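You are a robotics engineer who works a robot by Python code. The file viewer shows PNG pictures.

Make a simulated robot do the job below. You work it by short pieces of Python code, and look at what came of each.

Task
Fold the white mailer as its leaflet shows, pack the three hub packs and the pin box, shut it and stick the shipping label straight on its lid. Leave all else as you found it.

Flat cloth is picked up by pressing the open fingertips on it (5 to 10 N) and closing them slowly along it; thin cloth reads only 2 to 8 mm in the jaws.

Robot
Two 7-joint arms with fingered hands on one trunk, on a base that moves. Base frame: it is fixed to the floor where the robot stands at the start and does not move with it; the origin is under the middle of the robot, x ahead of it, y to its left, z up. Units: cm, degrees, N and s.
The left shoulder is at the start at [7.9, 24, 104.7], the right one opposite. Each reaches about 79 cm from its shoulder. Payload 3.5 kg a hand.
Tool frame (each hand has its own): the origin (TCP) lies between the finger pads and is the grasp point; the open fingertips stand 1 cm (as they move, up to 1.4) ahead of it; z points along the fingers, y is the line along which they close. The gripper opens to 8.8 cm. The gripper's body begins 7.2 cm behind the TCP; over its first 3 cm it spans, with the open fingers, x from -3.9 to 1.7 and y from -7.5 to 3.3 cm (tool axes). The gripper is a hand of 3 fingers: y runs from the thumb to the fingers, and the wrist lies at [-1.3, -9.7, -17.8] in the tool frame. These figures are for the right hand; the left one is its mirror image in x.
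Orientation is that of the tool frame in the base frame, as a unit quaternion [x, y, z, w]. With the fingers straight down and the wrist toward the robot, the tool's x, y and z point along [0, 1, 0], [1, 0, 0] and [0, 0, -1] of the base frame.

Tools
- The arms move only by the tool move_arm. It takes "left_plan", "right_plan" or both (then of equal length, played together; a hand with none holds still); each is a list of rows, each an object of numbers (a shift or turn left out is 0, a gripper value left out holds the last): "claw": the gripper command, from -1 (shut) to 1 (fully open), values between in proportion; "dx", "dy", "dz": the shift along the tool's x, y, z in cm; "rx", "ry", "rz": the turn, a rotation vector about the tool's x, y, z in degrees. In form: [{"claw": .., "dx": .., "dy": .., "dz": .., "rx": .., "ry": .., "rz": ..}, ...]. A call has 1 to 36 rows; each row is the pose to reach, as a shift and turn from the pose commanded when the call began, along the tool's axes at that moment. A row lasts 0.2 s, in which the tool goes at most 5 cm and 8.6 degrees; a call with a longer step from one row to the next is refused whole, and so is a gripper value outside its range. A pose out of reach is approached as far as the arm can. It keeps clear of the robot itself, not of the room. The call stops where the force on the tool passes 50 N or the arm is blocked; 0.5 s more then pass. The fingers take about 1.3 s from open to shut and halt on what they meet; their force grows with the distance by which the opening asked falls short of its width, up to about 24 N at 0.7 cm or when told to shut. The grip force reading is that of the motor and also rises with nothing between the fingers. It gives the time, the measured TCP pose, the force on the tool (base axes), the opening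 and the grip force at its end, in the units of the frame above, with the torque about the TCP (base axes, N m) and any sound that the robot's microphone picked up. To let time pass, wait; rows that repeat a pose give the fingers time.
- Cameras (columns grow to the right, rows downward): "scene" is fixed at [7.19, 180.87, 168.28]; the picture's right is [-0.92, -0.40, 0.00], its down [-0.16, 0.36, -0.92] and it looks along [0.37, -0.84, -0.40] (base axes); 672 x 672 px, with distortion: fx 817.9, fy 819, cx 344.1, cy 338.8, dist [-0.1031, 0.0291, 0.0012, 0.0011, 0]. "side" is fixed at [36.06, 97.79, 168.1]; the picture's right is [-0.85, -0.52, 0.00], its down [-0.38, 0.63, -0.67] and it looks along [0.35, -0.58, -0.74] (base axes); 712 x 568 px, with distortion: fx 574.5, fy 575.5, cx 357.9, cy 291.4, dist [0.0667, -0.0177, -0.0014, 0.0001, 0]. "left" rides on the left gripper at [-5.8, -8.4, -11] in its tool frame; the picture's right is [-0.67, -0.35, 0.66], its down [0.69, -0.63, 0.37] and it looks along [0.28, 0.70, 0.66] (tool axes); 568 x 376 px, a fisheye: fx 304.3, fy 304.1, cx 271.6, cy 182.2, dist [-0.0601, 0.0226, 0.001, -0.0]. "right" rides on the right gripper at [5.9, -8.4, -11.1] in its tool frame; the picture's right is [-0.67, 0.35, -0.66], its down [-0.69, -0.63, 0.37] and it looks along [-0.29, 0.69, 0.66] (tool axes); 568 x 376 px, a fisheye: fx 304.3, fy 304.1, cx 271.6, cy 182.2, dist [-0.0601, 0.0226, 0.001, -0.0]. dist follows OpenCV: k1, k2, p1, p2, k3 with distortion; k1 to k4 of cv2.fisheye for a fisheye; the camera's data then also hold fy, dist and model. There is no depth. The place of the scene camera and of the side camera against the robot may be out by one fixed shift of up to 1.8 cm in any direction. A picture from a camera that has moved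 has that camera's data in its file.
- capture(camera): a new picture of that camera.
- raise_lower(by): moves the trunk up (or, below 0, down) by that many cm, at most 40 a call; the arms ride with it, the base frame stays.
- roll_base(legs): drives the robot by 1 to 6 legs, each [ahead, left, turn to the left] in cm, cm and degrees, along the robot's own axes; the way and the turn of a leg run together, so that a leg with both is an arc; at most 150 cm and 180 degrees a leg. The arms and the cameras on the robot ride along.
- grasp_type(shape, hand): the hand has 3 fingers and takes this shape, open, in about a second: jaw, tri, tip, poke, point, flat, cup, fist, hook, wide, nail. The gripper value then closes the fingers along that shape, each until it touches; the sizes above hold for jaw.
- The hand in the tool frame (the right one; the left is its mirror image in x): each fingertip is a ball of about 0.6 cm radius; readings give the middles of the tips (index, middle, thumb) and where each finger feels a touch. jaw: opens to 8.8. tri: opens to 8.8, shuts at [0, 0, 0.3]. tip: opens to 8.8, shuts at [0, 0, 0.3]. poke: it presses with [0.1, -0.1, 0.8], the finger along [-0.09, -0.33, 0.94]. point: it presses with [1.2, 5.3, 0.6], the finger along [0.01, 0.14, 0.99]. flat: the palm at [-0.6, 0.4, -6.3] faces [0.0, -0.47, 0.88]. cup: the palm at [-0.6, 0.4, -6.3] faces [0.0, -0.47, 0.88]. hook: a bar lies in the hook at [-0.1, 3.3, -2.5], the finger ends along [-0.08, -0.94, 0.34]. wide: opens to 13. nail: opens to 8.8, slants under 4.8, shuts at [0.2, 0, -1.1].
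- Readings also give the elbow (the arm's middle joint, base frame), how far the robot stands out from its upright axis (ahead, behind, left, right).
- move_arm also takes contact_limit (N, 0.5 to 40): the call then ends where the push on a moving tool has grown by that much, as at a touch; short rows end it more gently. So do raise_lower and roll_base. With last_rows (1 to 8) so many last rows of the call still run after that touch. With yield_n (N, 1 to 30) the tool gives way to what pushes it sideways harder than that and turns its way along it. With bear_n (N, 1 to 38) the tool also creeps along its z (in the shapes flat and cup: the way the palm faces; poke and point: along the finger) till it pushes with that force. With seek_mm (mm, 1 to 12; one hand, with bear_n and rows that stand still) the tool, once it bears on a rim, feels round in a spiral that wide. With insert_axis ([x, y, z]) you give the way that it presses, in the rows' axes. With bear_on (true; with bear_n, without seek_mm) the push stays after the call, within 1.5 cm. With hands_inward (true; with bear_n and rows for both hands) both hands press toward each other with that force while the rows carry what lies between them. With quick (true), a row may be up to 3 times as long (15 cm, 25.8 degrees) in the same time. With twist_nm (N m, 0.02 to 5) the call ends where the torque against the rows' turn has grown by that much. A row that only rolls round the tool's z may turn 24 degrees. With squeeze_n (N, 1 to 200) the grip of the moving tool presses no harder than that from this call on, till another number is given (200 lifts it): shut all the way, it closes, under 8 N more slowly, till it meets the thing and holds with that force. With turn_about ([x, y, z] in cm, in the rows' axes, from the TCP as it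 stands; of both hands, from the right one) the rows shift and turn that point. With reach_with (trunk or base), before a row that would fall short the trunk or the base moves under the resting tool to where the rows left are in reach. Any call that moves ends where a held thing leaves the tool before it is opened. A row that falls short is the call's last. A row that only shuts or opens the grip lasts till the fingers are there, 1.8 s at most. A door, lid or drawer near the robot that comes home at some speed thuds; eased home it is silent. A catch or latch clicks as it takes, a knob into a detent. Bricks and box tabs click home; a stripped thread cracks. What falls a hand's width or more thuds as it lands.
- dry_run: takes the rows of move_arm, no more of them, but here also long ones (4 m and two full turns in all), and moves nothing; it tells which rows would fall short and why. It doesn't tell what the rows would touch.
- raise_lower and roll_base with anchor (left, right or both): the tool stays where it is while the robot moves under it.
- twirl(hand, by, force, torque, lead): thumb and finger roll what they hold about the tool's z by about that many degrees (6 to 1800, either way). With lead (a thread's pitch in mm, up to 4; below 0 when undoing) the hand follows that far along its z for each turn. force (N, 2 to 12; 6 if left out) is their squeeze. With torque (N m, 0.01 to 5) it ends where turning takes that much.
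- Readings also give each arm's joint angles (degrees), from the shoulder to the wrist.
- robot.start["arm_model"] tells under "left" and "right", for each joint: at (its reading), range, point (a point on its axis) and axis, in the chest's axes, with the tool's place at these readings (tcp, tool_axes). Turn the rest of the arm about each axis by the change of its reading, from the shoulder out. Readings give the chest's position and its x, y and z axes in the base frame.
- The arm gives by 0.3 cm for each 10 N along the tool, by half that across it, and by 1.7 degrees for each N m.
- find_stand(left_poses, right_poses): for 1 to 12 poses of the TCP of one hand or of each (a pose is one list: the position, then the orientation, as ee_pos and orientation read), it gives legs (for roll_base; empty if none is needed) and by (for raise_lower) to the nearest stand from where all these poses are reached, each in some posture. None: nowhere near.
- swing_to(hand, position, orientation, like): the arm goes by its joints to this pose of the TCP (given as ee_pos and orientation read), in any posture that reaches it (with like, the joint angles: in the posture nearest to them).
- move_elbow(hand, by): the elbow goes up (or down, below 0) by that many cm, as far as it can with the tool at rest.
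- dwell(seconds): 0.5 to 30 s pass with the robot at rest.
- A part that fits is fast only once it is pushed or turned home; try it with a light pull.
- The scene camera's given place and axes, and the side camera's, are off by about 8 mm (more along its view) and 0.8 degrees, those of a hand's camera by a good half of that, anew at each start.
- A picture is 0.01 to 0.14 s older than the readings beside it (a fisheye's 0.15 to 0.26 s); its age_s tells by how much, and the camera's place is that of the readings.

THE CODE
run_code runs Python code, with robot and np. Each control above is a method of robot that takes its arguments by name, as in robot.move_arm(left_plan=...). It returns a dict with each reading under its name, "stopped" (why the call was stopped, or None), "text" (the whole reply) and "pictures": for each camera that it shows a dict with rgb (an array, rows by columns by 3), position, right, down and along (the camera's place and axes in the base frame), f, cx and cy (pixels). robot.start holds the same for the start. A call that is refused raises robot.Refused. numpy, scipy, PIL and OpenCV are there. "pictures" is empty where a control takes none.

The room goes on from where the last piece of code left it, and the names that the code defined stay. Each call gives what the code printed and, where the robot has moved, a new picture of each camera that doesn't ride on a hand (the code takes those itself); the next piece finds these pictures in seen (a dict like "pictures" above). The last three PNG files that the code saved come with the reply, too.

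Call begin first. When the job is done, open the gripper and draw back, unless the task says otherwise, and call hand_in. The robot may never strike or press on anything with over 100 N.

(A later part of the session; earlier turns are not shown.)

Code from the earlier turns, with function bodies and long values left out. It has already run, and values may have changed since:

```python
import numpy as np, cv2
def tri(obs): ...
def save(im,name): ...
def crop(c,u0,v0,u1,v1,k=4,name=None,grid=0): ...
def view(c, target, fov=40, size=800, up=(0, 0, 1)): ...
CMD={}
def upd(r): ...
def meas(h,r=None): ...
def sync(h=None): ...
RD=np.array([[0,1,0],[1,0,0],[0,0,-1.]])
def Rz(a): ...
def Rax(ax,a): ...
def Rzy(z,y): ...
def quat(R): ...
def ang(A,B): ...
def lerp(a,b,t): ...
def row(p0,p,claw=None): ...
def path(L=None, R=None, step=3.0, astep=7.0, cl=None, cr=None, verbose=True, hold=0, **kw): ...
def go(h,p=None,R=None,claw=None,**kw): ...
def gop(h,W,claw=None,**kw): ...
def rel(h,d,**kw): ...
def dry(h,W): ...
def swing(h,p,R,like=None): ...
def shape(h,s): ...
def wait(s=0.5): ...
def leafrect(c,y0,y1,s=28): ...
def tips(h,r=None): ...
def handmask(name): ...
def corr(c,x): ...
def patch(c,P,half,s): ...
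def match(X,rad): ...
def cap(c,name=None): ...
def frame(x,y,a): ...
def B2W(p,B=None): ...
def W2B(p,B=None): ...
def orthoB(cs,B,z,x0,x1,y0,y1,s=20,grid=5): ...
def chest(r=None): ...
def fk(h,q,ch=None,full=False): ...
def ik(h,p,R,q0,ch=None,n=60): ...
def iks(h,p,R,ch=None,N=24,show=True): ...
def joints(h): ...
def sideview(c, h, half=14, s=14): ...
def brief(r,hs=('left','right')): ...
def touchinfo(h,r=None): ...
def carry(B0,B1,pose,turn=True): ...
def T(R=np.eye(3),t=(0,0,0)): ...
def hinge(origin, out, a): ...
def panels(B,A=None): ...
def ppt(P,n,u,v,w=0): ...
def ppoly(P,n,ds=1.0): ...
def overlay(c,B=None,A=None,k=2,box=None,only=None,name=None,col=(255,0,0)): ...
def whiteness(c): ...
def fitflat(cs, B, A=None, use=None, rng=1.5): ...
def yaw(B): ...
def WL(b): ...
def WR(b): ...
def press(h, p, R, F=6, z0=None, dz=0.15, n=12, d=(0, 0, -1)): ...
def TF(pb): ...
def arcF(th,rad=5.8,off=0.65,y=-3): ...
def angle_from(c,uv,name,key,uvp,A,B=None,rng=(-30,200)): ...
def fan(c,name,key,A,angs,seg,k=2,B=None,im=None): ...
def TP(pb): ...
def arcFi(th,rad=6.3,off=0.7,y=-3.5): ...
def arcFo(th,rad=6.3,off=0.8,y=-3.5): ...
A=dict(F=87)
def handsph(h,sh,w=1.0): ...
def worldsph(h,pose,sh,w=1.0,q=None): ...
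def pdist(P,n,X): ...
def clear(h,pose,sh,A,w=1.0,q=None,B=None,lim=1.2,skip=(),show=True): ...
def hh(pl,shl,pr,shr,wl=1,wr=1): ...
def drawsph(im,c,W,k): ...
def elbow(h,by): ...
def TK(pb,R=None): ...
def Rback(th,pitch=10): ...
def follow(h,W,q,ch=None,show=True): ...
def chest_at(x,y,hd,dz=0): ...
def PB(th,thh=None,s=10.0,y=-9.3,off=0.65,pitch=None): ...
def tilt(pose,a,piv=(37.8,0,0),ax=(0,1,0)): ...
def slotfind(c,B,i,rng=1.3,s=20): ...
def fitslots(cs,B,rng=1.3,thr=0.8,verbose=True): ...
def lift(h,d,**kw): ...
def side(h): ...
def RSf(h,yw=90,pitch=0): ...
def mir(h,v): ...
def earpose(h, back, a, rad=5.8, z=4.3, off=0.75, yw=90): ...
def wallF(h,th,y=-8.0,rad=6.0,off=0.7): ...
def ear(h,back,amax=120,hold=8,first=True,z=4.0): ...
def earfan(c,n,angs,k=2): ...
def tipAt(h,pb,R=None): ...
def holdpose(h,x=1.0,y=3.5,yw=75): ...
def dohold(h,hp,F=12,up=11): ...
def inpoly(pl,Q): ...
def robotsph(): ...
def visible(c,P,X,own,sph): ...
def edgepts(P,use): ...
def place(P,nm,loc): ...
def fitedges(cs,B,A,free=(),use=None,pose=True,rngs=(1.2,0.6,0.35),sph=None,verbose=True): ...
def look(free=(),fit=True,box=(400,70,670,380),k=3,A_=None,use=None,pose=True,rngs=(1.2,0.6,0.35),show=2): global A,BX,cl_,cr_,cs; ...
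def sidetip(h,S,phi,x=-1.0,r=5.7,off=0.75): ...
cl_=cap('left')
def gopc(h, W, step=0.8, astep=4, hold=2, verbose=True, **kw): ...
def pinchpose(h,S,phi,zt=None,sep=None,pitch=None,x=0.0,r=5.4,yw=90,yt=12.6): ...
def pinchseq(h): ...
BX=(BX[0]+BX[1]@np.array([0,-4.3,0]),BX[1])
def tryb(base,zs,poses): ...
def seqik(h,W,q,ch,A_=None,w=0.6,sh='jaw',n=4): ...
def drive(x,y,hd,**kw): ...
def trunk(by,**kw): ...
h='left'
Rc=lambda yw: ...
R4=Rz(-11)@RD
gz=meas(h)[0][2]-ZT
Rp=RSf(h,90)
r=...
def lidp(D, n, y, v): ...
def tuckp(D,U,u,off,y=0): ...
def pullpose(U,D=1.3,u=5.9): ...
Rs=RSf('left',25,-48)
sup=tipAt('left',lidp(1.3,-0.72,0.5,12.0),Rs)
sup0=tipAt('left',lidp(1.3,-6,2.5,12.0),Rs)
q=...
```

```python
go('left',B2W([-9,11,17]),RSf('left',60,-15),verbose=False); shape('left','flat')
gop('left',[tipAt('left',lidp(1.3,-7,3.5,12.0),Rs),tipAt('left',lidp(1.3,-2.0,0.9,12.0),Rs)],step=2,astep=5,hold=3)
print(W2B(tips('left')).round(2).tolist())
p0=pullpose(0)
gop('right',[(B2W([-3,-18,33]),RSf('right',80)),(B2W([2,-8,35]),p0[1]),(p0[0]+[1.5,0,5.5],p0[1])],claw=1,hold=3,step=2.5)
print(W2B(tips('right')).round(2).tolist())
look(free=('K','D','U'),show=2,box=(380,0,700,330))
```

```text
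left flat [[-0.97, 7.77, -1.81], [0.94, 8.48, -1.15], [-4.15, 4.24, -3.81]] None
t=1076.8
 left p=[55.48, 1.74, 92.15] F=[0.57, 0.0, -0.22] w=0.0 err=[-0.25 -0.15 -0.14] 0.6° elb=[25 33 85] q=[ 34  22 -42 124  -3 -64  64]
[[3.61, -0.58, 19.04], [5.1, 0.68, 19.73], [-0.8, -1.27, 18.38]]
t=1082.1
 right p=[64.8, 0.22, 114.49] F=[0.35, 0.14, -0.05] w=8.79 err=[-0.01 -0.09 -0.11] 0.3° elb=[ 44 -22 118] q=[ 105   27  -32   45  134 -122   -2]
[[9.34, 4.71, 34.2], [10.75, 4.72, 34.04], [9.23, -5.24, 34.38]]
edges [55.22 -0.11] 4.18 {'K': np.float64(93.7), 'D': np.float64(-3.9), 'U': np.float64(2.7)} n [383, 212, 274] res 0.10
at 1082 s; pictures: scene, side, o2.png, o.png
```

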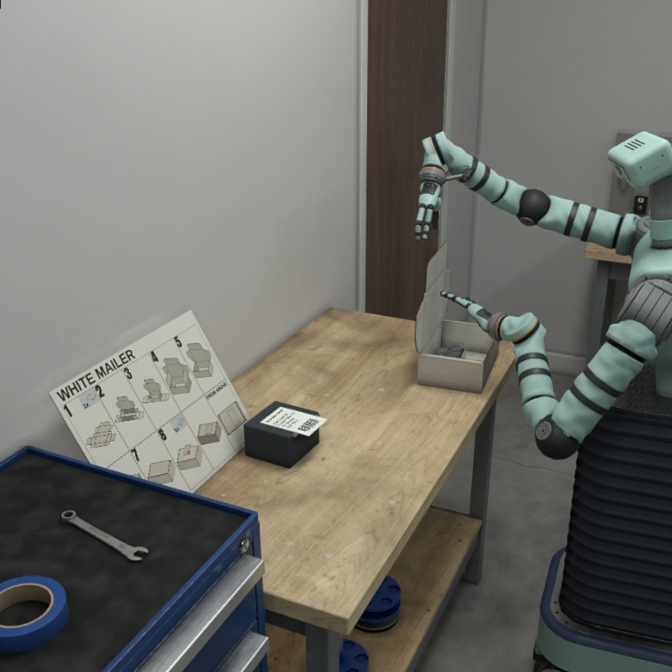

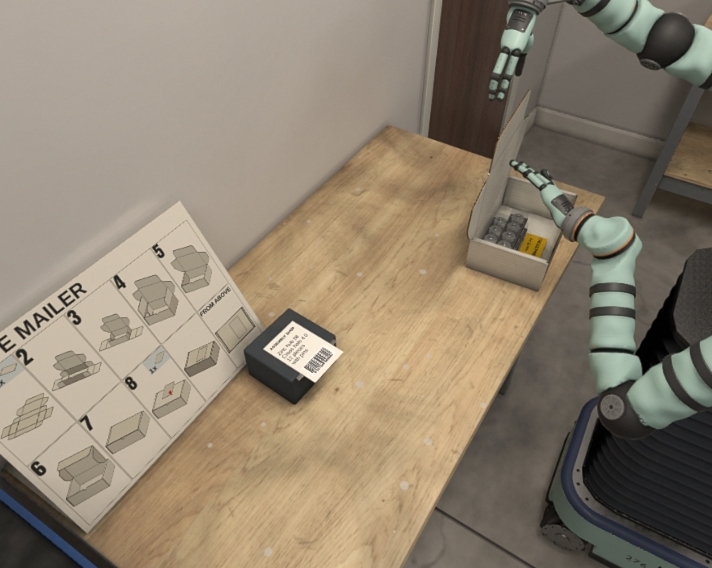

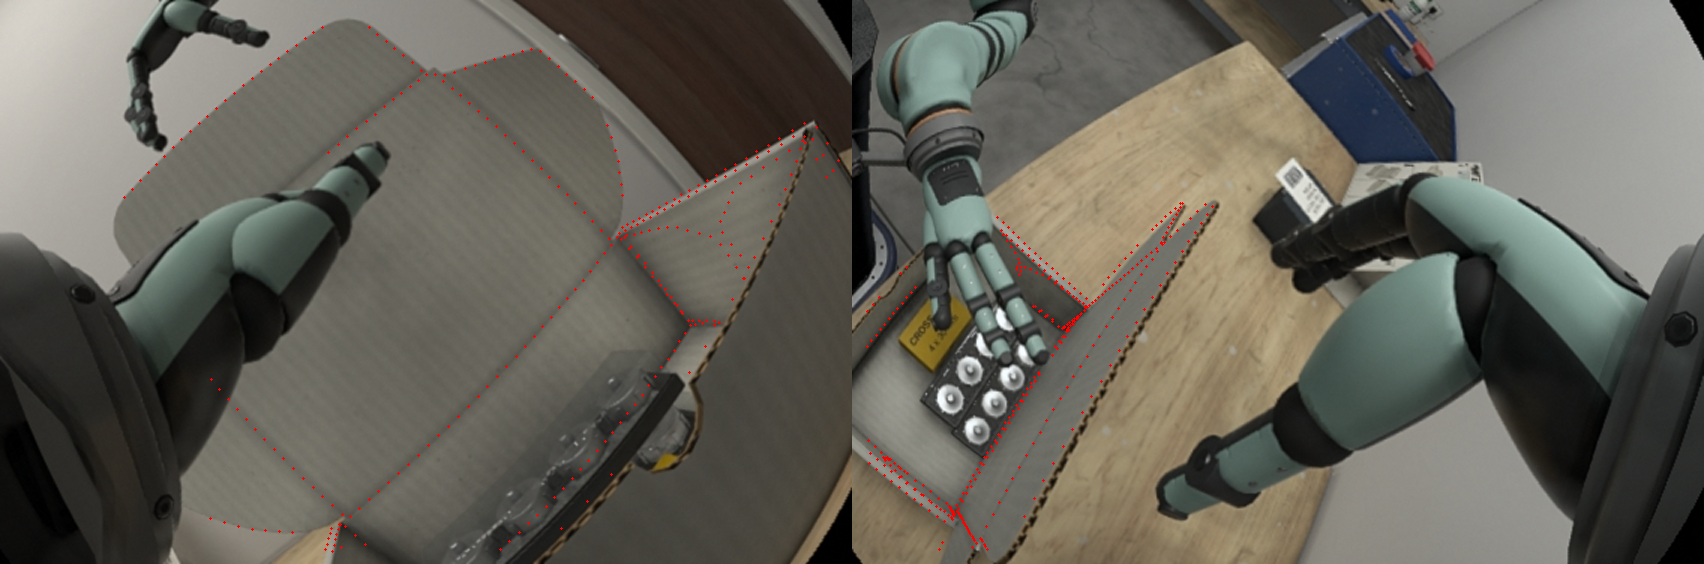

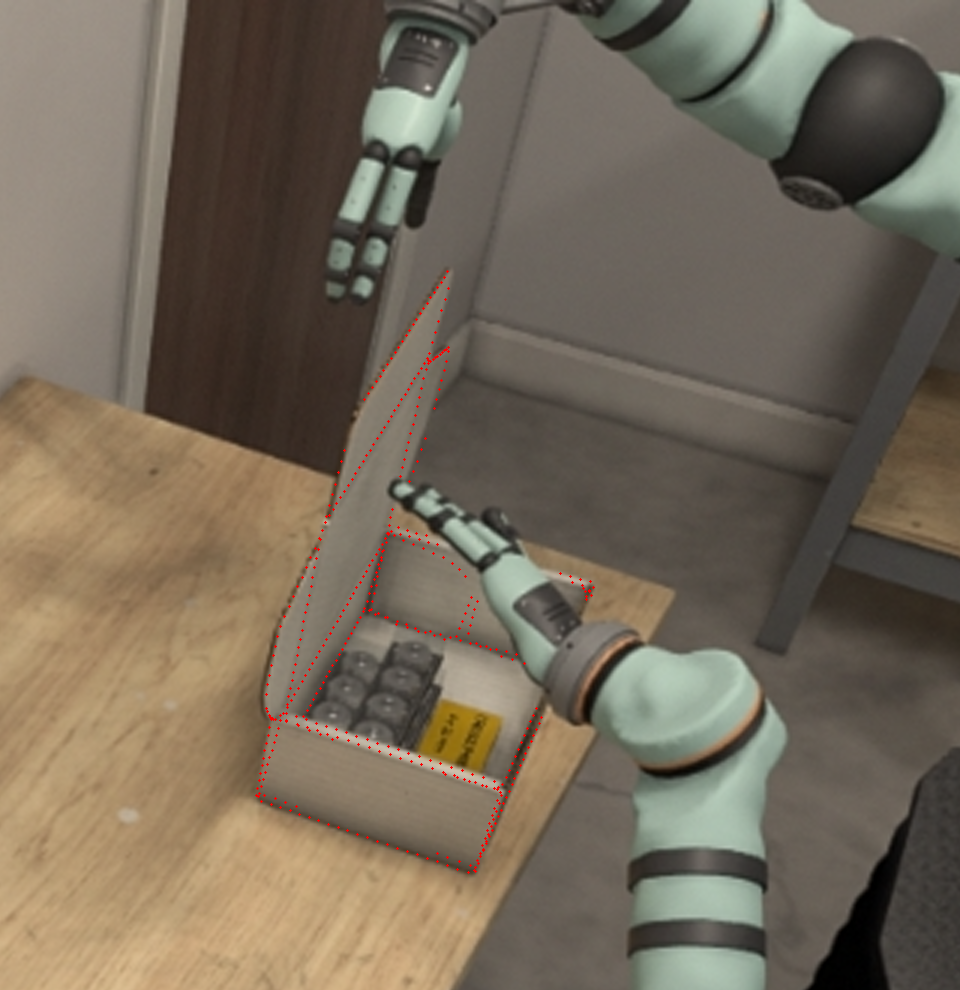

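```python
A.update(K=91.5,D=-0.5,U=0)
e=meas('left')[0]-CMD['left'][0]
sup=tipAt('left',[6.7,0.3,20.1],Rs)
go('left',sup[0]-e,Rs,step=0.5,hold=2); print(W2B(tips('left')).round(2).tolist())
p0=pullpose(0)
go('right',p0[0]+[1.3,0,0],p0[1],step=1,contact_limit=3,hold=1); print(W2B(tips('right')).round(2).tolist())
for Us in [(0,10,20,30),(40,50,60)]:
    r=gop('right',[pullpose(U) for U in Us],step=0.5,astep=3,hold=3); print(r['left_mean force'] if 'left_mean force' in r else r['left_wrist_force'])
look(A_=dict(U=58),free=('D','U'),show=2,box=(380,0,700,330))
```

```text
t=1083.4
 left p=[57.22, 1.74, 92.35] F=[-0.56, 0.27, 0.13] w=0.0 err=[ 0.04  0.03 -0.29] 0.6° elb=[26 33 86] q=[ 36  22 -41 121  -2 -63  64]
[[5.37, -0.86, 19.24], [6.86, 0.4, 19.93], [0.96, -1.54, 18.58]]
t=1087.0
 right p=[64.77, 0.56, 109.11] F=[0.5, 0.3, 0.1] w=8.79 err=[0.19 0.09 0.01] 0.2° elb=[ 45 -23 113] q=[  97   27  -30   53  128 -118   -2]
[[9.32, 4.89, 28.83], [10.73, 4.91, 28.67], [9.29, -5.06, 28.99]]
t=1090.4
 right p=[60.31, 0.33, 108.55] F=[3.64, -0.2, 1.13] w=7.99 err=[ 0.12  0.09 -0.07] 0.3° elb=[ 44 -28 110] q=[  88   33  -29   80  123 -112    6]
  left_touch: [None, [1.26, 9.47, -1.57], None]
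  right_touch: [[1.02, 4.98, 0.43], None, [0.59, -5.1, 0.29]]
[-5.92, -0.35, -1.4]
t=1093.3
 right p=[57.92, 0.35, 106.79] F=[4.32, -0.1, 2.48] w=7.69 err=[0.2  0.28 0.14] 0.2° elb=[ 44 -29 108] q=[  83   35  -30   91  120 -110    9]
  left_touch: [None, [1.32, 9.56, -1.58], None]
  right_touch: [[0.81, 4.9, 0.65], None, [0.36, -5.11, 0.73]]
[-5.61, 0.45, -3.54]
edges [55.14  0.07] 2.81 {'D': np.float64(0.8), 'U': np.float64(52.2)} n [232, 123, 126] res 0.10
at 1093 s; pictures: scene, side, o2.png, o.png
```

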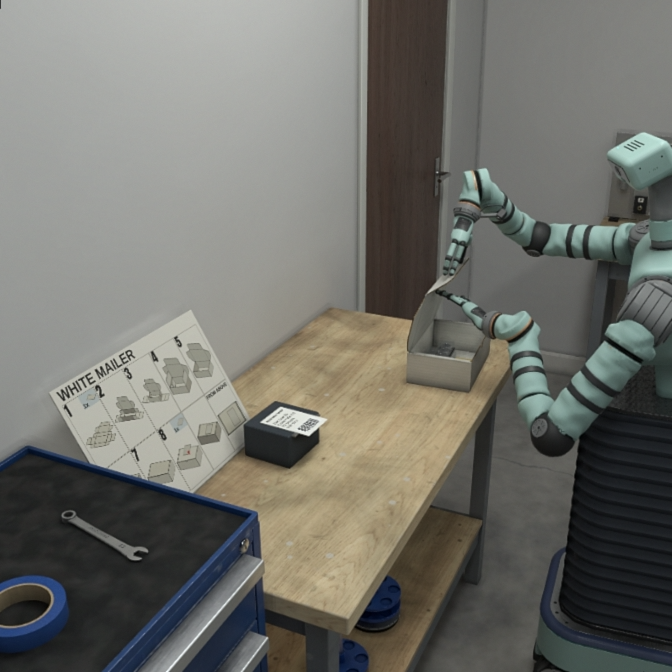

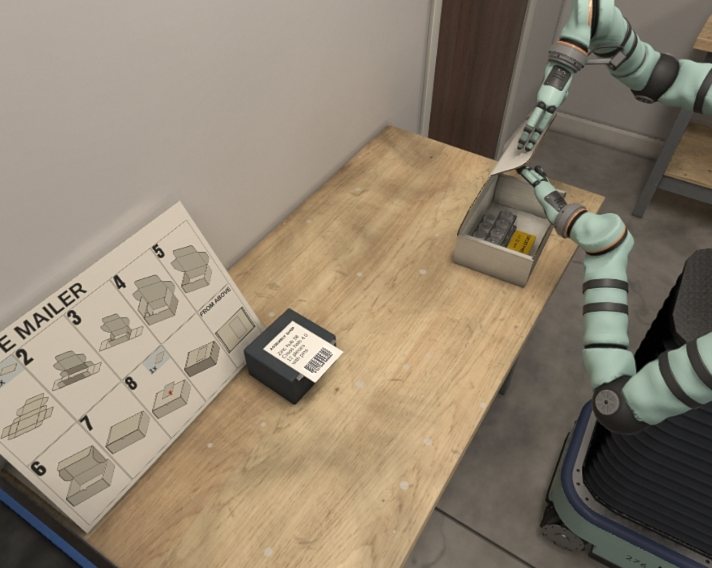

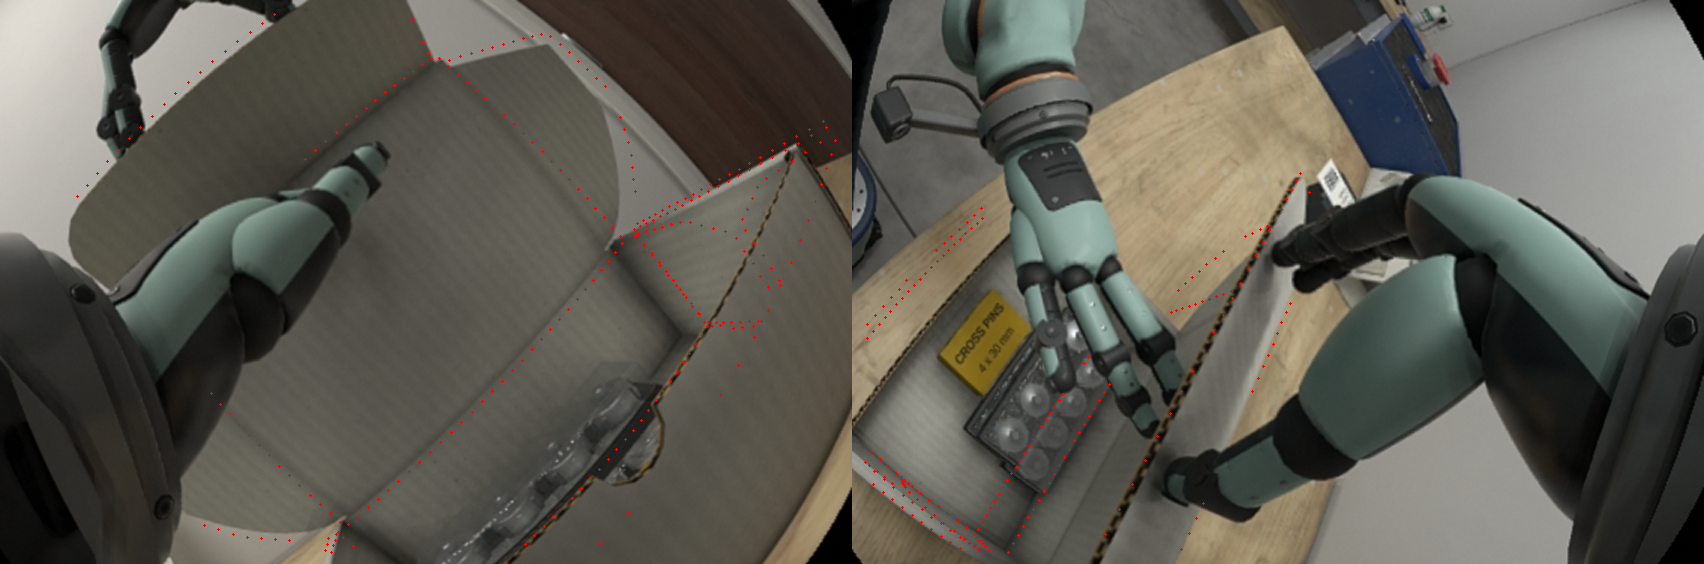

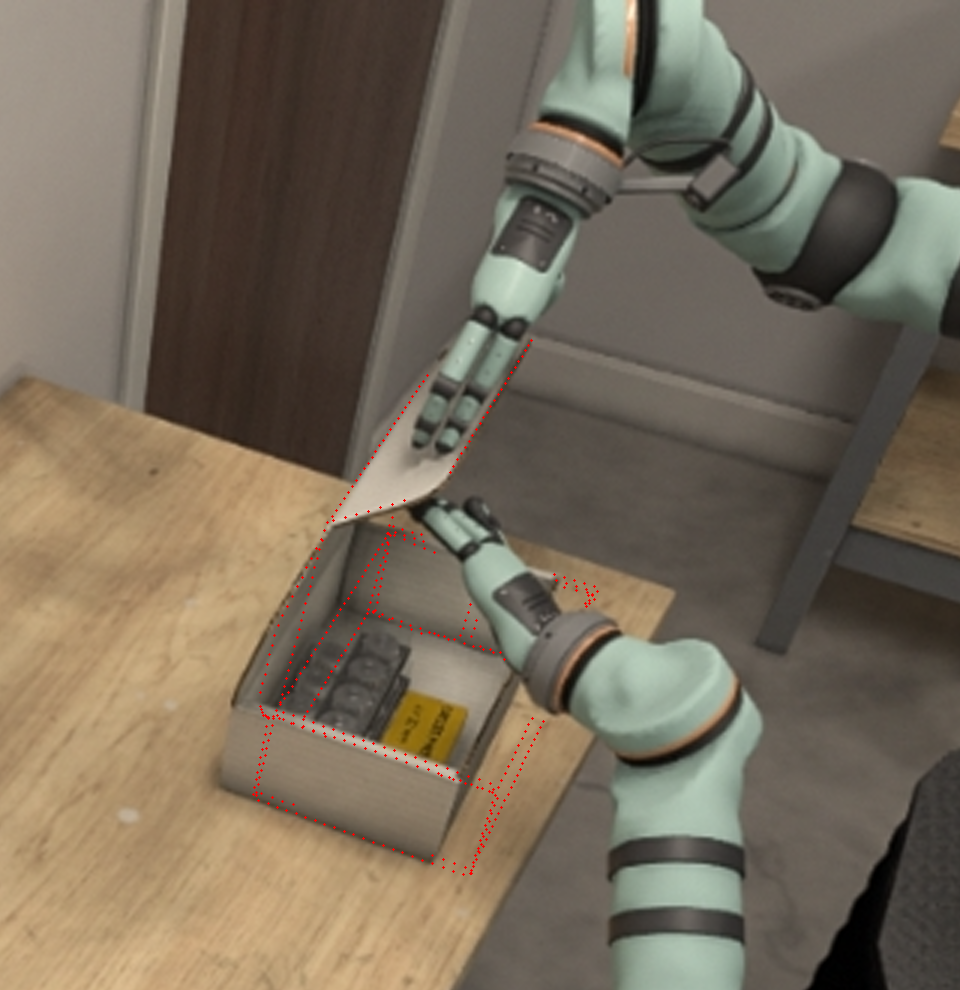

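```python
BX=frame(57.7,0.1,4.2)
look(A_=dict(D=11,U=45),free=('D','U'),show=2,box=(380,0,700,330),rngs=(1.5,1.0,0.6,0.35))
print(W2B(tips('left')).round(2).tolist(),W2B(tips('right')).round(2).tolist())
print(lidp(A['K']-90+A['D'],0,0,14.95))
```

```text
edges [57.79  0.2 ] 3.1 {'D': np.float64(10.3), 'U': np.float64(42.9)} n [381, 196, 154] res 0.10
[[2.5, -0.91, 19.33], [4.04, 0.28, 19.96], [-1.83, -1.73, 18.54]] [[-0.14, 5.05, 26.45], [1.26, 5.1, 26.54], [-0.09, -4.46, 26.65]]
[ 4.53590789  0.         22.60262928]
at 1096 s; pictures: o2.png, o.png
```

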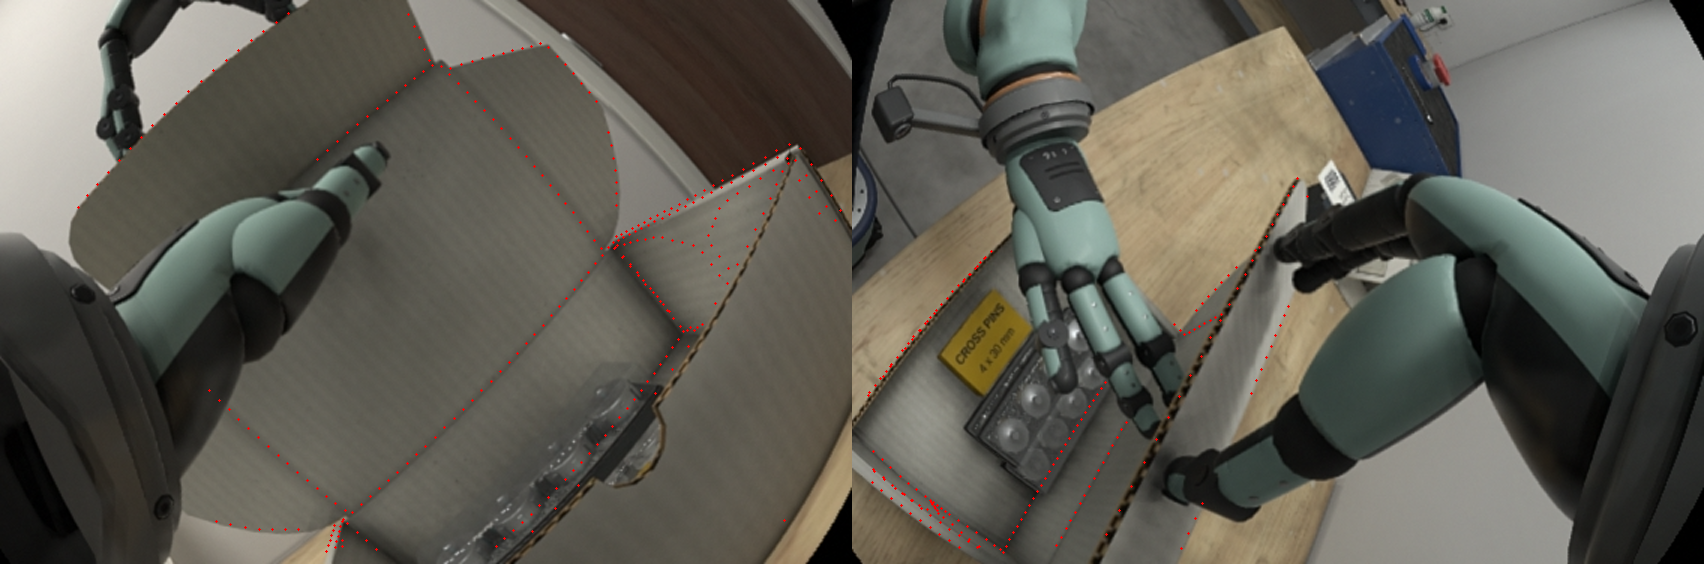

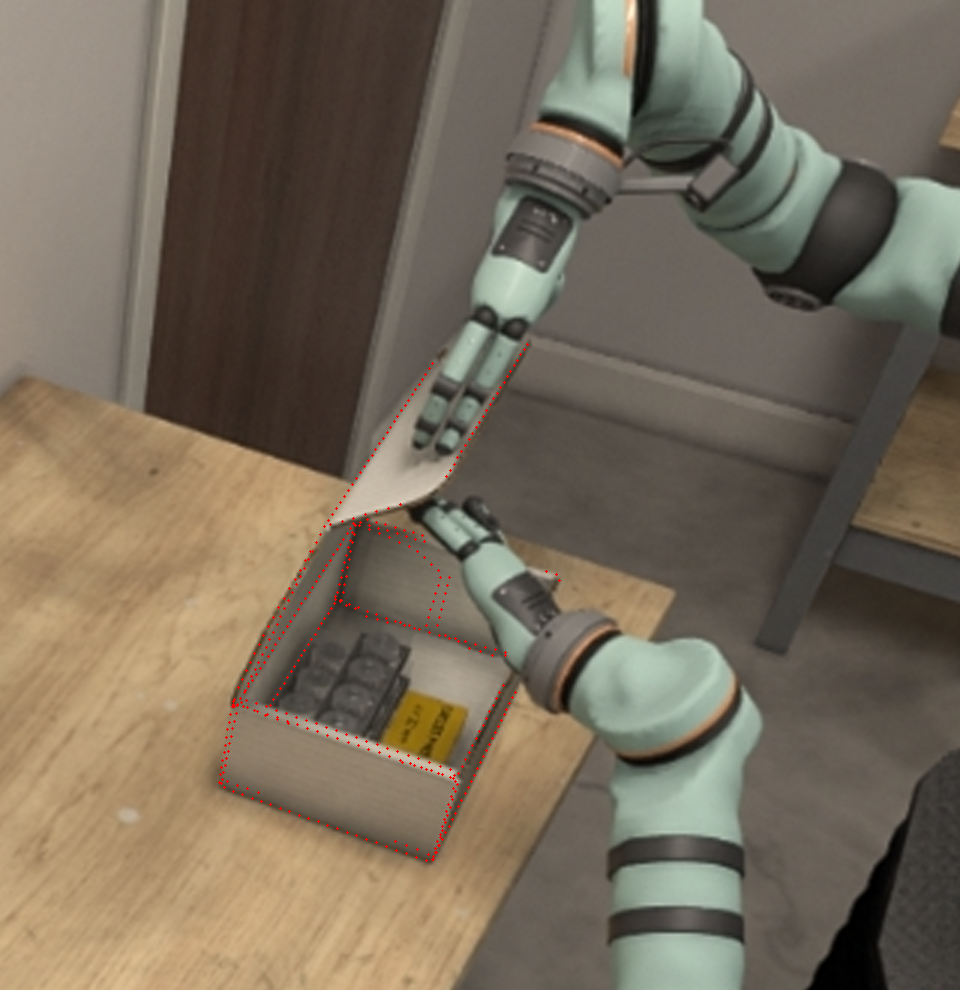

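```python
Dt=11.8; L0=CMD['left']; dn=BX[1]@np.array([np.sin(np.radians(Dt)),0,-np.cos(np.radians(Dt))])
eR=np.array([0.15,0.1,0.0])
def pp_(U): 
    p,R=pullpose(U,Dt,5.9); R=CMD['right'][1]; return (p+[0,0,-0.05],R)
r=gop('right',[pp_(U) for U in (52,60,68,76)],step=0.5,astep=3,hold=2); print(r['left_mean force'] if 'left_mean force' in r else r['left_wrist_force'])
r=path(L=[(L0[0]+dn*d,L0[1]) for d in (0.9,1.8,2.6)],R=[pp_(U) for U in (84,91,98)],step=0.5,astep=3,hold=2)
look(A_=dict(U=96),free=('D','U'),show=2,box=(380,0,700,330))
print(W2B(tips('left')).round(2).tolist(),W2B(tips('right')).round(2).tolist())
```

```text
t=1100.0
 right p=[56.28, 0.18, 104.11] F=[1.53, -0.11, 3.46] w=7.56 err=[-0.2   0.05  0.35] 0.5° elb=[ 43 -30 105] q=[  78   35  -30   96  117 -108   10]
  left_touch: [None, [1.32, 9.59, -1.72], None]
  right_touch: [[0.62, 5.03, 0.75], None, [0.49, -5.1, 0.76]]
[-3.57, -0.18, -0.36]
t=1102.1
 left p=[57.54, 1.77, 89.84] F=[-0.41, -0.01, -0.49] w=0.0 err=[-0.17  0.03 -0.26] 0.6° elb=[25 33 85] q=[ 34  23 -42 118  -7 -58  66]
 right p=[56.52, 0.21, 101.81] F=[-0.97, 0.28, 4.5] w=8.05 err=[0.02 0.08 0.33] 0.4° elb=[ 42 -30 104] q=[  75   34  -29   98  114 -106    8]
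  left_touch: [None, [1.19, 9.35, -1.26], None]
  right_touch: [None, [-1.28, 5.27, 0.94], None]
edges [57.77  0.2 ] 3.04 {'D': np.float64(10.5), 'U': np.float64(97.7)} n [377, 205, 113] res 0.10
[[3.1, -0.95, 16.67], [4.69, 0.37, 17.21], [-1.27, -1.67, 16.07]] [[-1.54, 5.02, 21.54], [-0.16, 5.19, 21.64], [-1.37, -4.93, 21.53]]
at 1102 s; pictures: scene, side, o2.png, o.png
```

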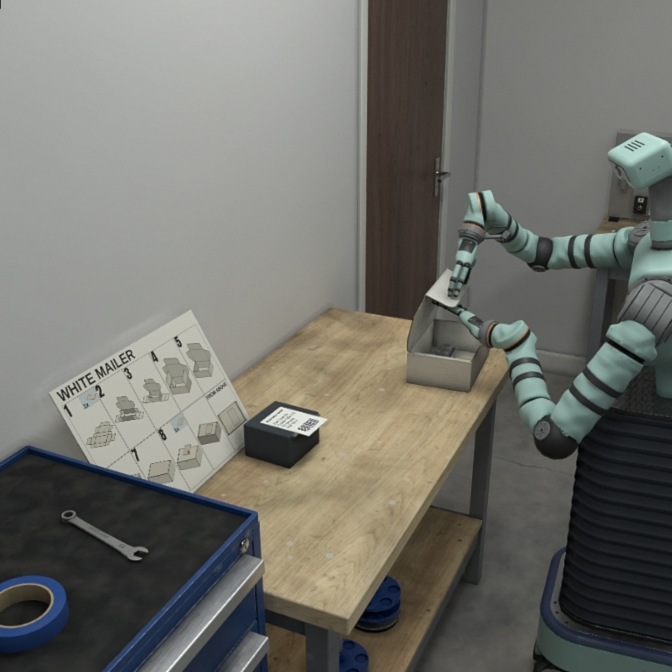

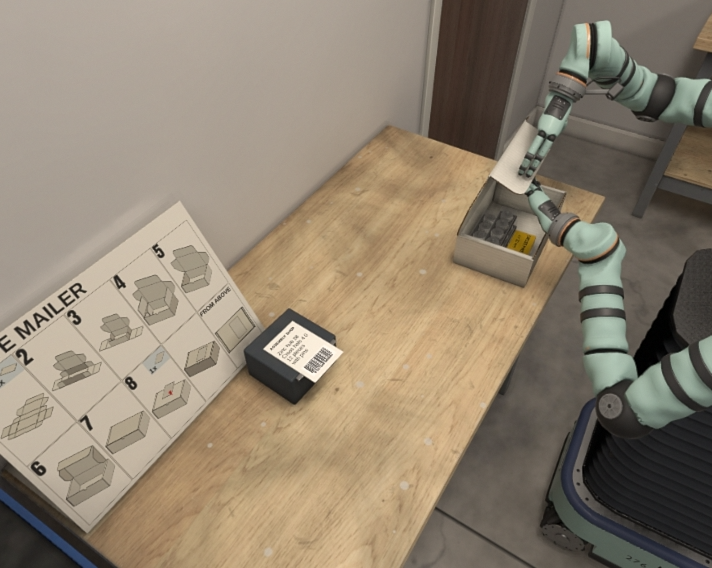

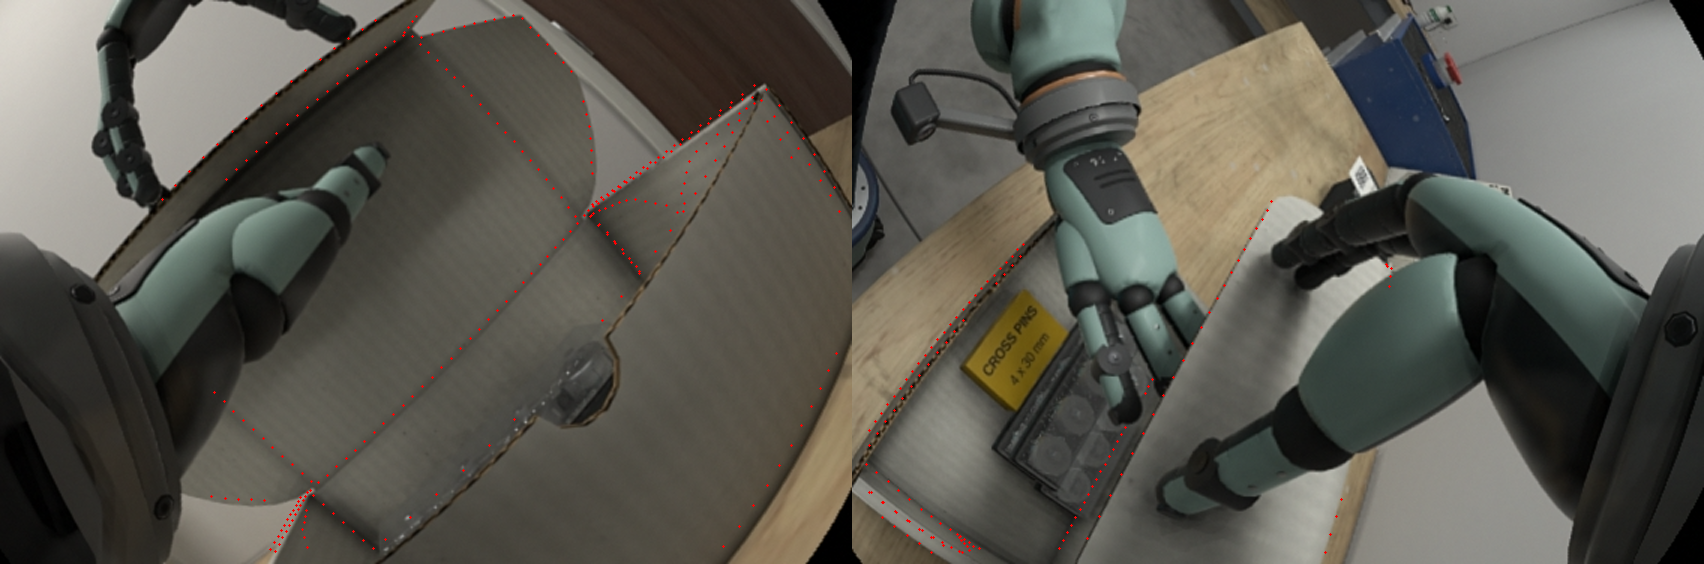

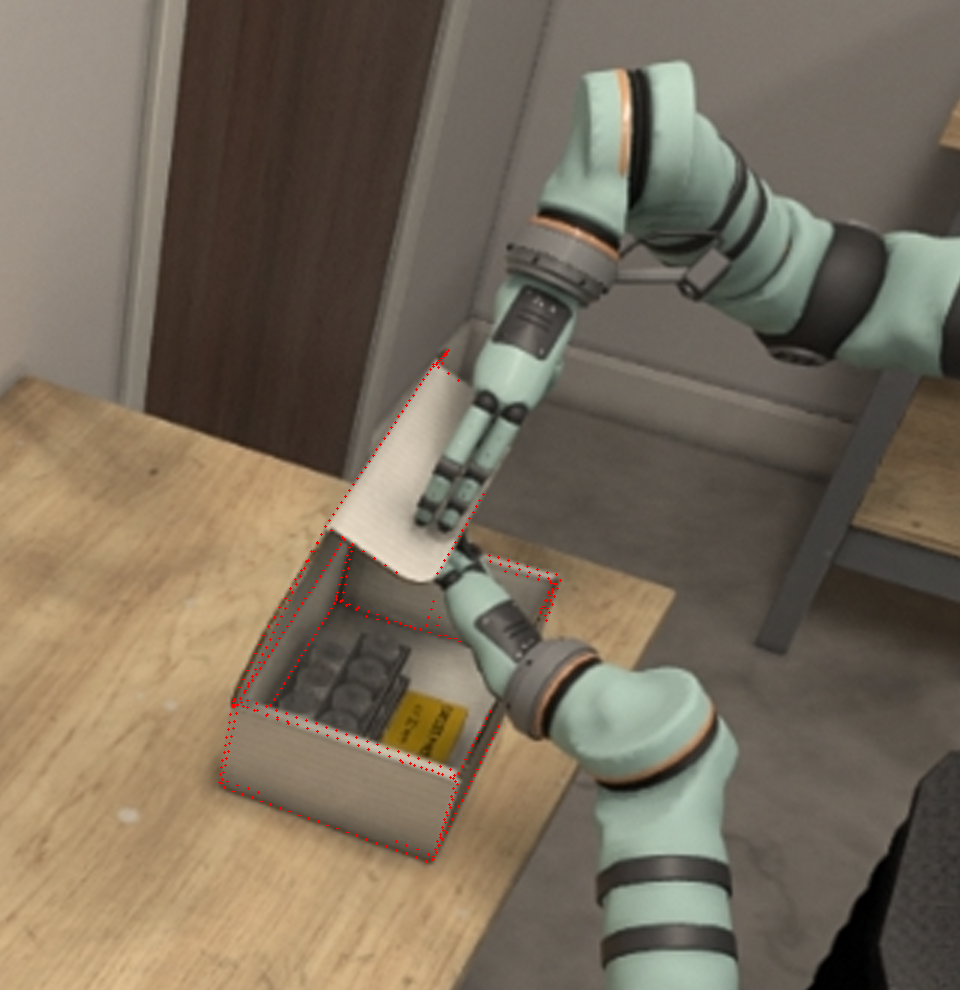

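```python
p=CMD['right'][0]; R=CMD['right'][1]
gop('right',[(p+[0.2,0,2],R),(p+[1.2,0,4],R),(p+[2,0,9],R),(B2W([-2,-12,33]),RSf('right',80))],step=1.5,verbose=False)
go('left',CMD['left'][0]+BX[1]@np.array([-7,4,1.5]),verbose=False)
wait(1)
look(A_=dict(U=66,D=2),free=('D','U'),show=2,box=(380,0,700,330),rngs=(1.8,1.0,0.6,0.35))
```

```text
edges [57.78  0.12] 3.05 {'D': np.float64(0.6), 'U': np.float64(71.2)} n [395, 271, 375] res 0.09
at 1111 s; pictures: scene, side, o2.png, o.png
```

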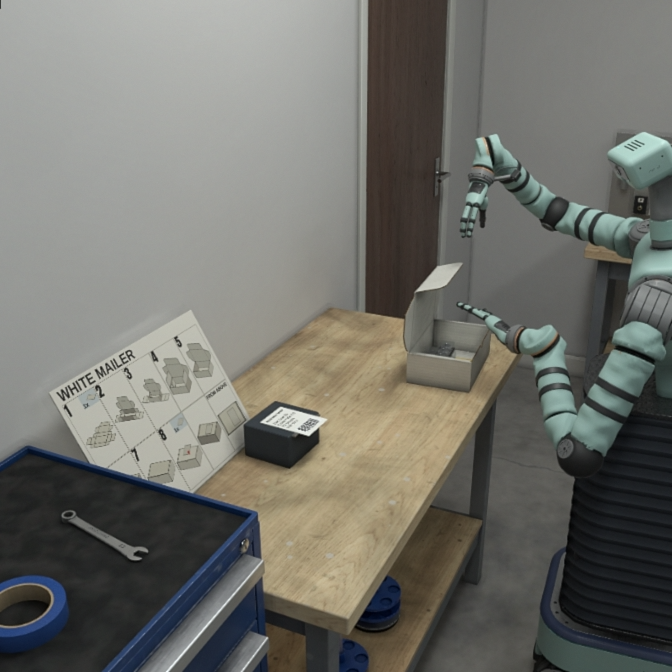

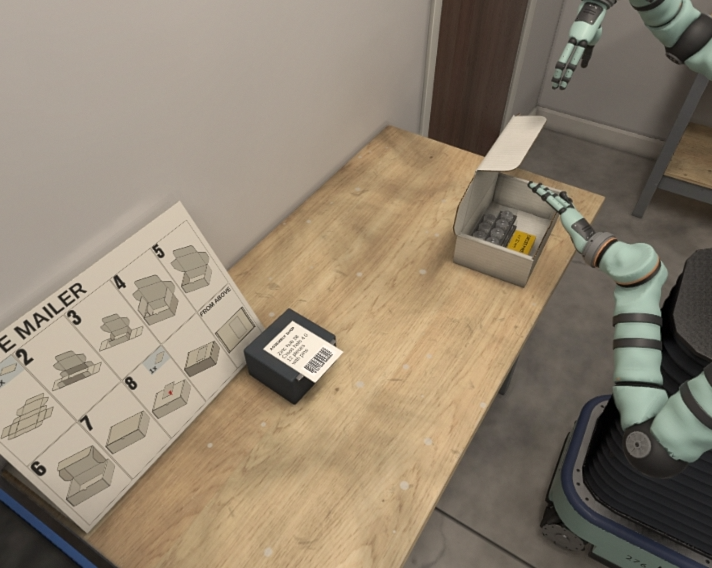

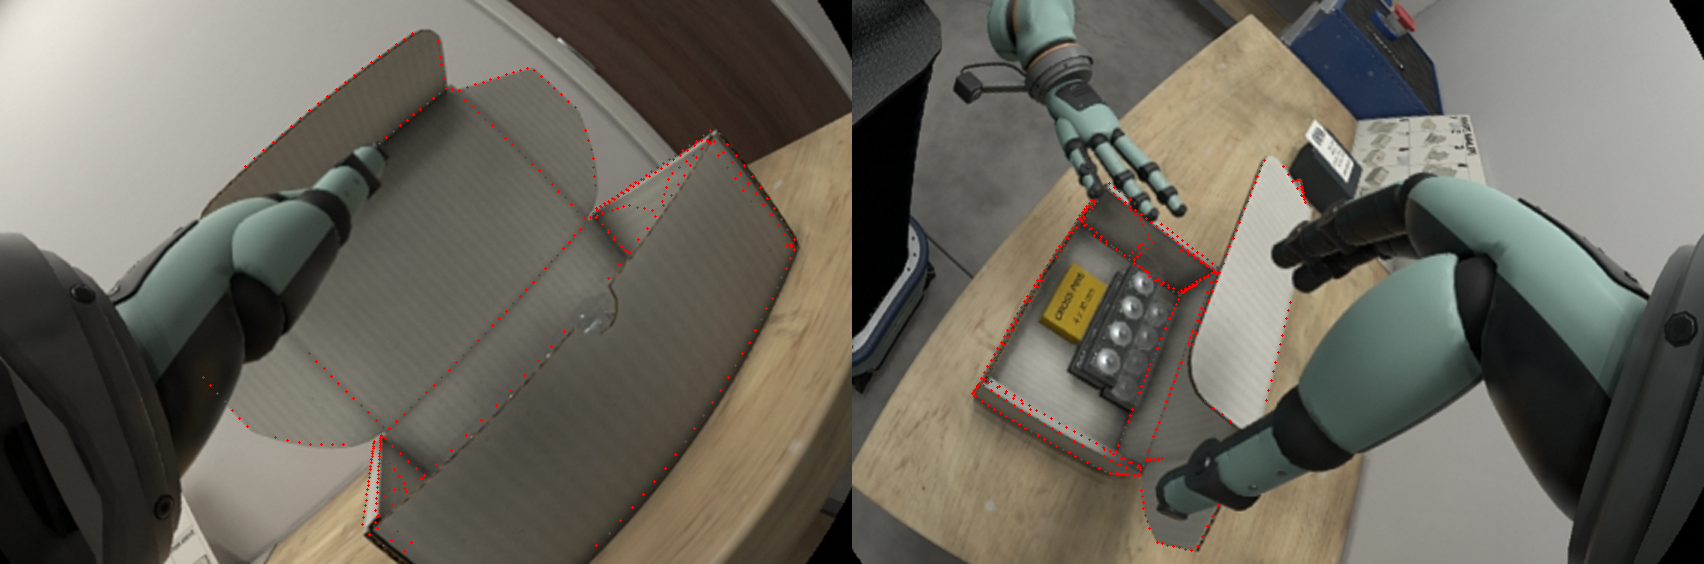

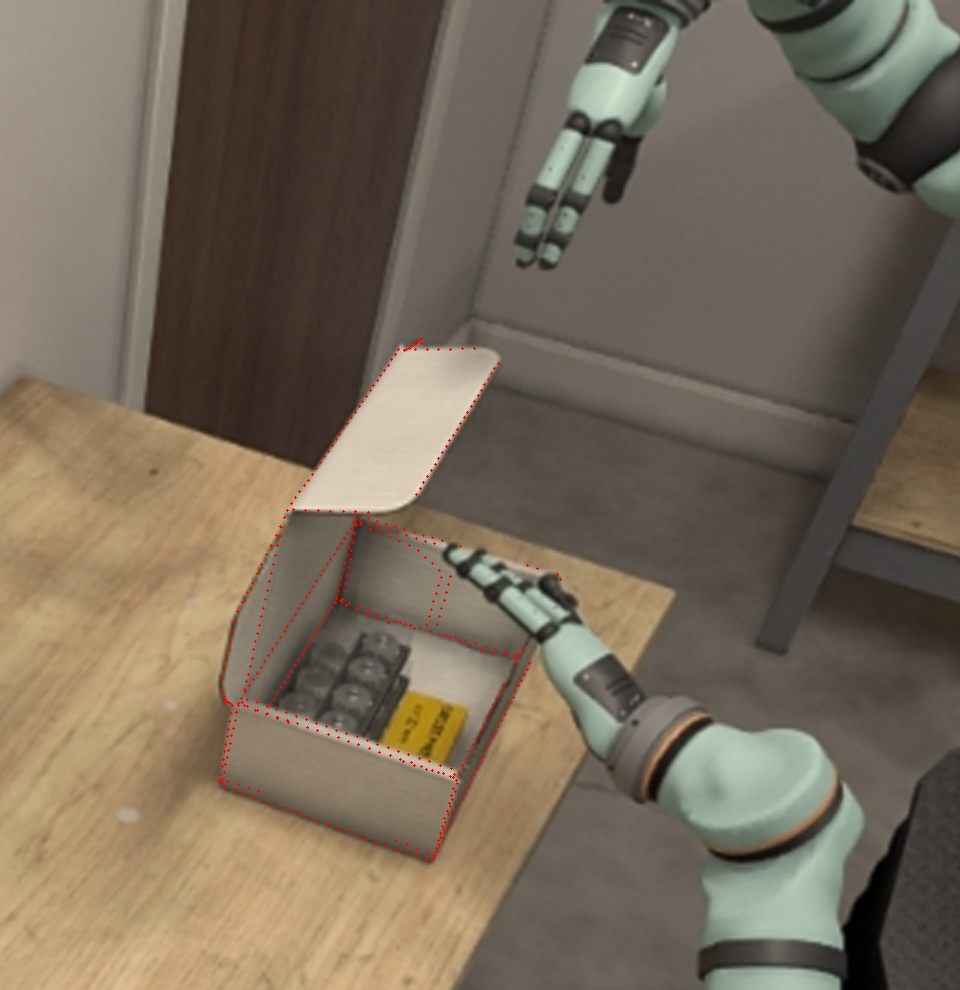

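```python
A.update(K=91.5,D=0.6,U=71)
tI=np.array([1.0,7.9,-1.9]); tM=np.array([-0.93,8.7,-1.3])
def wdelta(W): return 2+max(0,17*min(1,W/27)*np.cos(np.radians(W)))
def wingpose(h,W,extra=0,u=6.1,v=7.4,pitch=-10,dl=None):
    R=RSf(h,90,pitch); s=side(h); a=np.radians(W); dl=wdelta(W) if dl is None else dl
    dIM=BX[1].T@(R@(mir(h,tM)-mir(h,tI)))          # middle tip from index tip, box axes
    gap=dIM[0]*np.cos(a)+s*dIM[1]*np.sin(a)
    off=0.72+extra+max(0,-gap); uu=u+max(0,W-67)/26*0.8
    pI=lidp(dl,-uu*np.sin(a)+off*np.cos(a),s*(10.65+uu*np.cos(a)+off*np.sin(a)),v)
    return (B2W(pI)-R@mir(h,tI),R)
def frontpinch(h,y): return (B2W([-7.62,y,5.7]),BX[1]@Rax([0,1,0],-3)@RD)
for h,o in (('left','right'),('right','left')):
    fp=frontpinch(o,side(o)*1.8); print(h)
    if h=='left':
        seqik(o,[CMD[o],(B2W([-9,-12,24]),RSf(o,45)),(fp[0]+[0,0,8],fp[1]),fp],joints(o),chest(),w=0.3)
        q=seqik(h,[CMD[h],(B2W([-5,22,17]),RSf(h,50,-25)),(B2W([3,33,14]),RSf(h,90,-10)),(wingpose(h,0,1.2)[0]+BX[1]@[0,4*side(h),0],RSf(h,90,-10))],joints(h),chest(),sh='flat')
    else: q=q.copy()
    for W in (0,15,27,45,60,75,93):
        wp=wingpose(h,W); A_=dict(A,D=wdelta(W)-1.5,**{'W'+h[0].upper():W})
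        q=seqik(h,[wp],q,chest(),A_,sh='flat')
        print('      ',W,clear(h,wp,'flat',A_,show=False,lim=0.8),hh(*((wp,'flat',fp,'jaw') if h=='left' else (fp,'jaw',wp,'flat'))),clear(o,fp,'jaw',A_,0.1,show=False,lim=1.5,skip=('F',)))
```

```text
left
[ 56.4 -11.9 113. ] [  88.   57.  -32.   89.  145. -113.   14.] e 0.0 mg 19 elb [ 41. -39. 114.] hand 7.2 U arm 23.4 U
[ 49.4 -12.3 104. ] [ 78.  76. -41. 128. 113. -84.  52.] e 0.0 mg 16 elb [ 34. -46. 114.] hand 5.1 U arm 20.7 U
[50.3 -2.1 93.8] [ 100.   47.  -81.  127.   87. -108.  138.] e 0.0 mg 17 elb [ 43. -32. 116.] hand 5.1 F arm 14.7 U
[50.3 -2.1 85.8] [  84.   42.  -81.  124.   73. -110.  137.] e 0.0 mg 20 elb [ 43. -32. 107.] hand 1.2 F arm 13.4 U
[50.5  5.4 91.6] [ 24.  28. -41. 135.  -6. -63.  63.] e 0.0 mg 9 elb [20. 36. 84.] hand 5.5 U arm 14.6 SL
[51.6 21.8 97. ] [ 47.  90. -39. 127.  96. -25.   6.] e 0.0 mg 17 elb [ 20.  53. 112.] hand 6.1 WL arm 25.0 WL
[59.  33.2 94. ] [  59.   57.  -20.   66.  148. -118.  -33.] e 0.0 mg 16 elb [ 32.  46. 103.] hand 6.8 WL arm 25.6 WL
[66.5 28.8 92.2] [  74.   37.  -10.   36.  128. -126.  -40.] e 0.0 mg 34 elb [ 39.  36. 105.] hand 2.9 WL arm 19.0 WL
[65.5 24.8 92.2] [  69.   36.  -11.   50.  127. -122.  -32.] e 0.0 mg 37 elb [ 38.  36. 102.] hand 0.1 WL arm 16.2 WL
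       0 {'WL:i1': 0.8, 'WL:i2': 0.1} (20.7, 'i2', 'i1') {}
[62.8 24.6 91.9] [  63.   40.  -13.   63.  131. -119.  -28.] e 0.0 mg 33 elb [ 36.  39. 100.] hand 0.1 WL arm 16.8 WL
       15 {'WL:i2': 0.1} (19.1, 'i2', 'i1') {}
[60.9 24.2 91.2] [  58.   43.  -15.   71.  132. -115.  -27.] e 0.0 mg 32 elb [34. 41. 99.] hand 0.1 WL arm 17.3 WL
       27 {'WL:i2': 0.1} (17.8, 'i2', 'i1') {}
[59.7 23.2 91. ] [  56.   44.  -16.   76.  132. -111.  -25.] e 0.0 mg 32 elb [33. 41. 98.] hand -0.0 WL arm 17.8 WL
       45 {'WL:i2': -0.0, 'WL:m2': 0.7} (16.4, 'i2', 'i1') {}
[59.  22.  91.2] [  56.   44.  -18.   79.  131. -109.  -24.] e 0.0 mg 33 elb [33. 42. 98.] hand -0.1 WL arm 18.1 WL
       60 {'WL:i2': -0.1, 'WL:m2': 0.1} (15.1, 'i2', 'i1') {}
[58.6 21.  91.5] [  56.   45.  -19.   81.  131. -107.  -23.] e 0.0 mg 33 elb [33. 42. 98.] hand -0.1 WL arm 18.5 WL
       75 {'WL:i2': 0.2, 'WL:m2': -0.1} (14.1, 'i2', 'i1') {}
[58.1 19.6 91.9] [  56.   45.  -20.   84.  130. -105.  -22.] e 0.0 mg 34 elb [33. 42. 98.] hand -0.1 WL arm 17.8 U
       93 {'WL:i2': 0.8, 'WL:m2': -0.1} (12.7, 'i2', 'i1') {}
right
[ 68.1 -23.6  92.2] [  72.   41.  -15.   40.  133. -125.  -39.] e 0.0 mg 31 elb [ 42. -34. 104.] hand 0.1 WR arm 15.7 WR
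       0 {'WR:i1': 0.8, 'WR:i2': 0.1} (20.7, 'i1', 'i2') {}
[ 65.4 -23.7  91.9] [  64.   44.  -14.   56.  136. -123.  -33.] e 0.0 mg 28 elb [ 39. -37. 101.] hand 0.1 WR arm 16.2 WR
       15 {'WR:i2': 0.1} (19.1, 'i1', 'i2') {}
[ 63.4 -23.5  91.2] [  59.   47.  -15.   64.  137. -119.  -31.] e 0.0 mg 27 elb [ 38. -39. 100.] hand 0.1 WR arm 16.9 WR
       27 {'WR:i2': 0.1} (17.8, 'i1', 'i2') {}
[ 62.1 -22.6  91. ] [  56.   48.  -15.   70.  137. -116.  -30.] e 0.0 mg 27 elb [ 37. -40.  99.] hand -0.0 WR arm 17.4 WR
       45 {'WR:i2': -0.0, 'WR:m2': 0.7} (16.4, 'i1', 'i2') {}
[ 61.3 -21.5  91.2] [  55.   48.  -16.   74.  137. -114.  -29.] e 0.0 mg 27 elb [ 36. -40.  99.] hand -0.1 WR arm 17.8 WR
       60 {'WR:i2': -0.1, 'WR:m2': 0.1} (15.1, 'i1', 'i2') {}
[ 60.8 -20.5  91.5] [  55.   49.  -17.   76.  137. -112.  -27.] e 0.0 mg 27 elb [ 36. -40.  99.] hand -0.1 WR arm 18.5 WR
       75 {'WR:i2': 0.2, 'WR:m2': -0.1} (14.1, 'i1', 'i2') {}
[ 60.2 -19.2  91.9] [  55.   49.  -18.   80.  136. -110.  -26.] e 0.0 mg 28 elb [ 36. -40.  99.] hand -0.1 WR arm 17.8 U
       93 {'WR:i2': 0.8, 'WR:m2': -0.1} (12.7, 'i1', 'i2') {}
at 1111 s; pictures: none, as the robot has not moved
```

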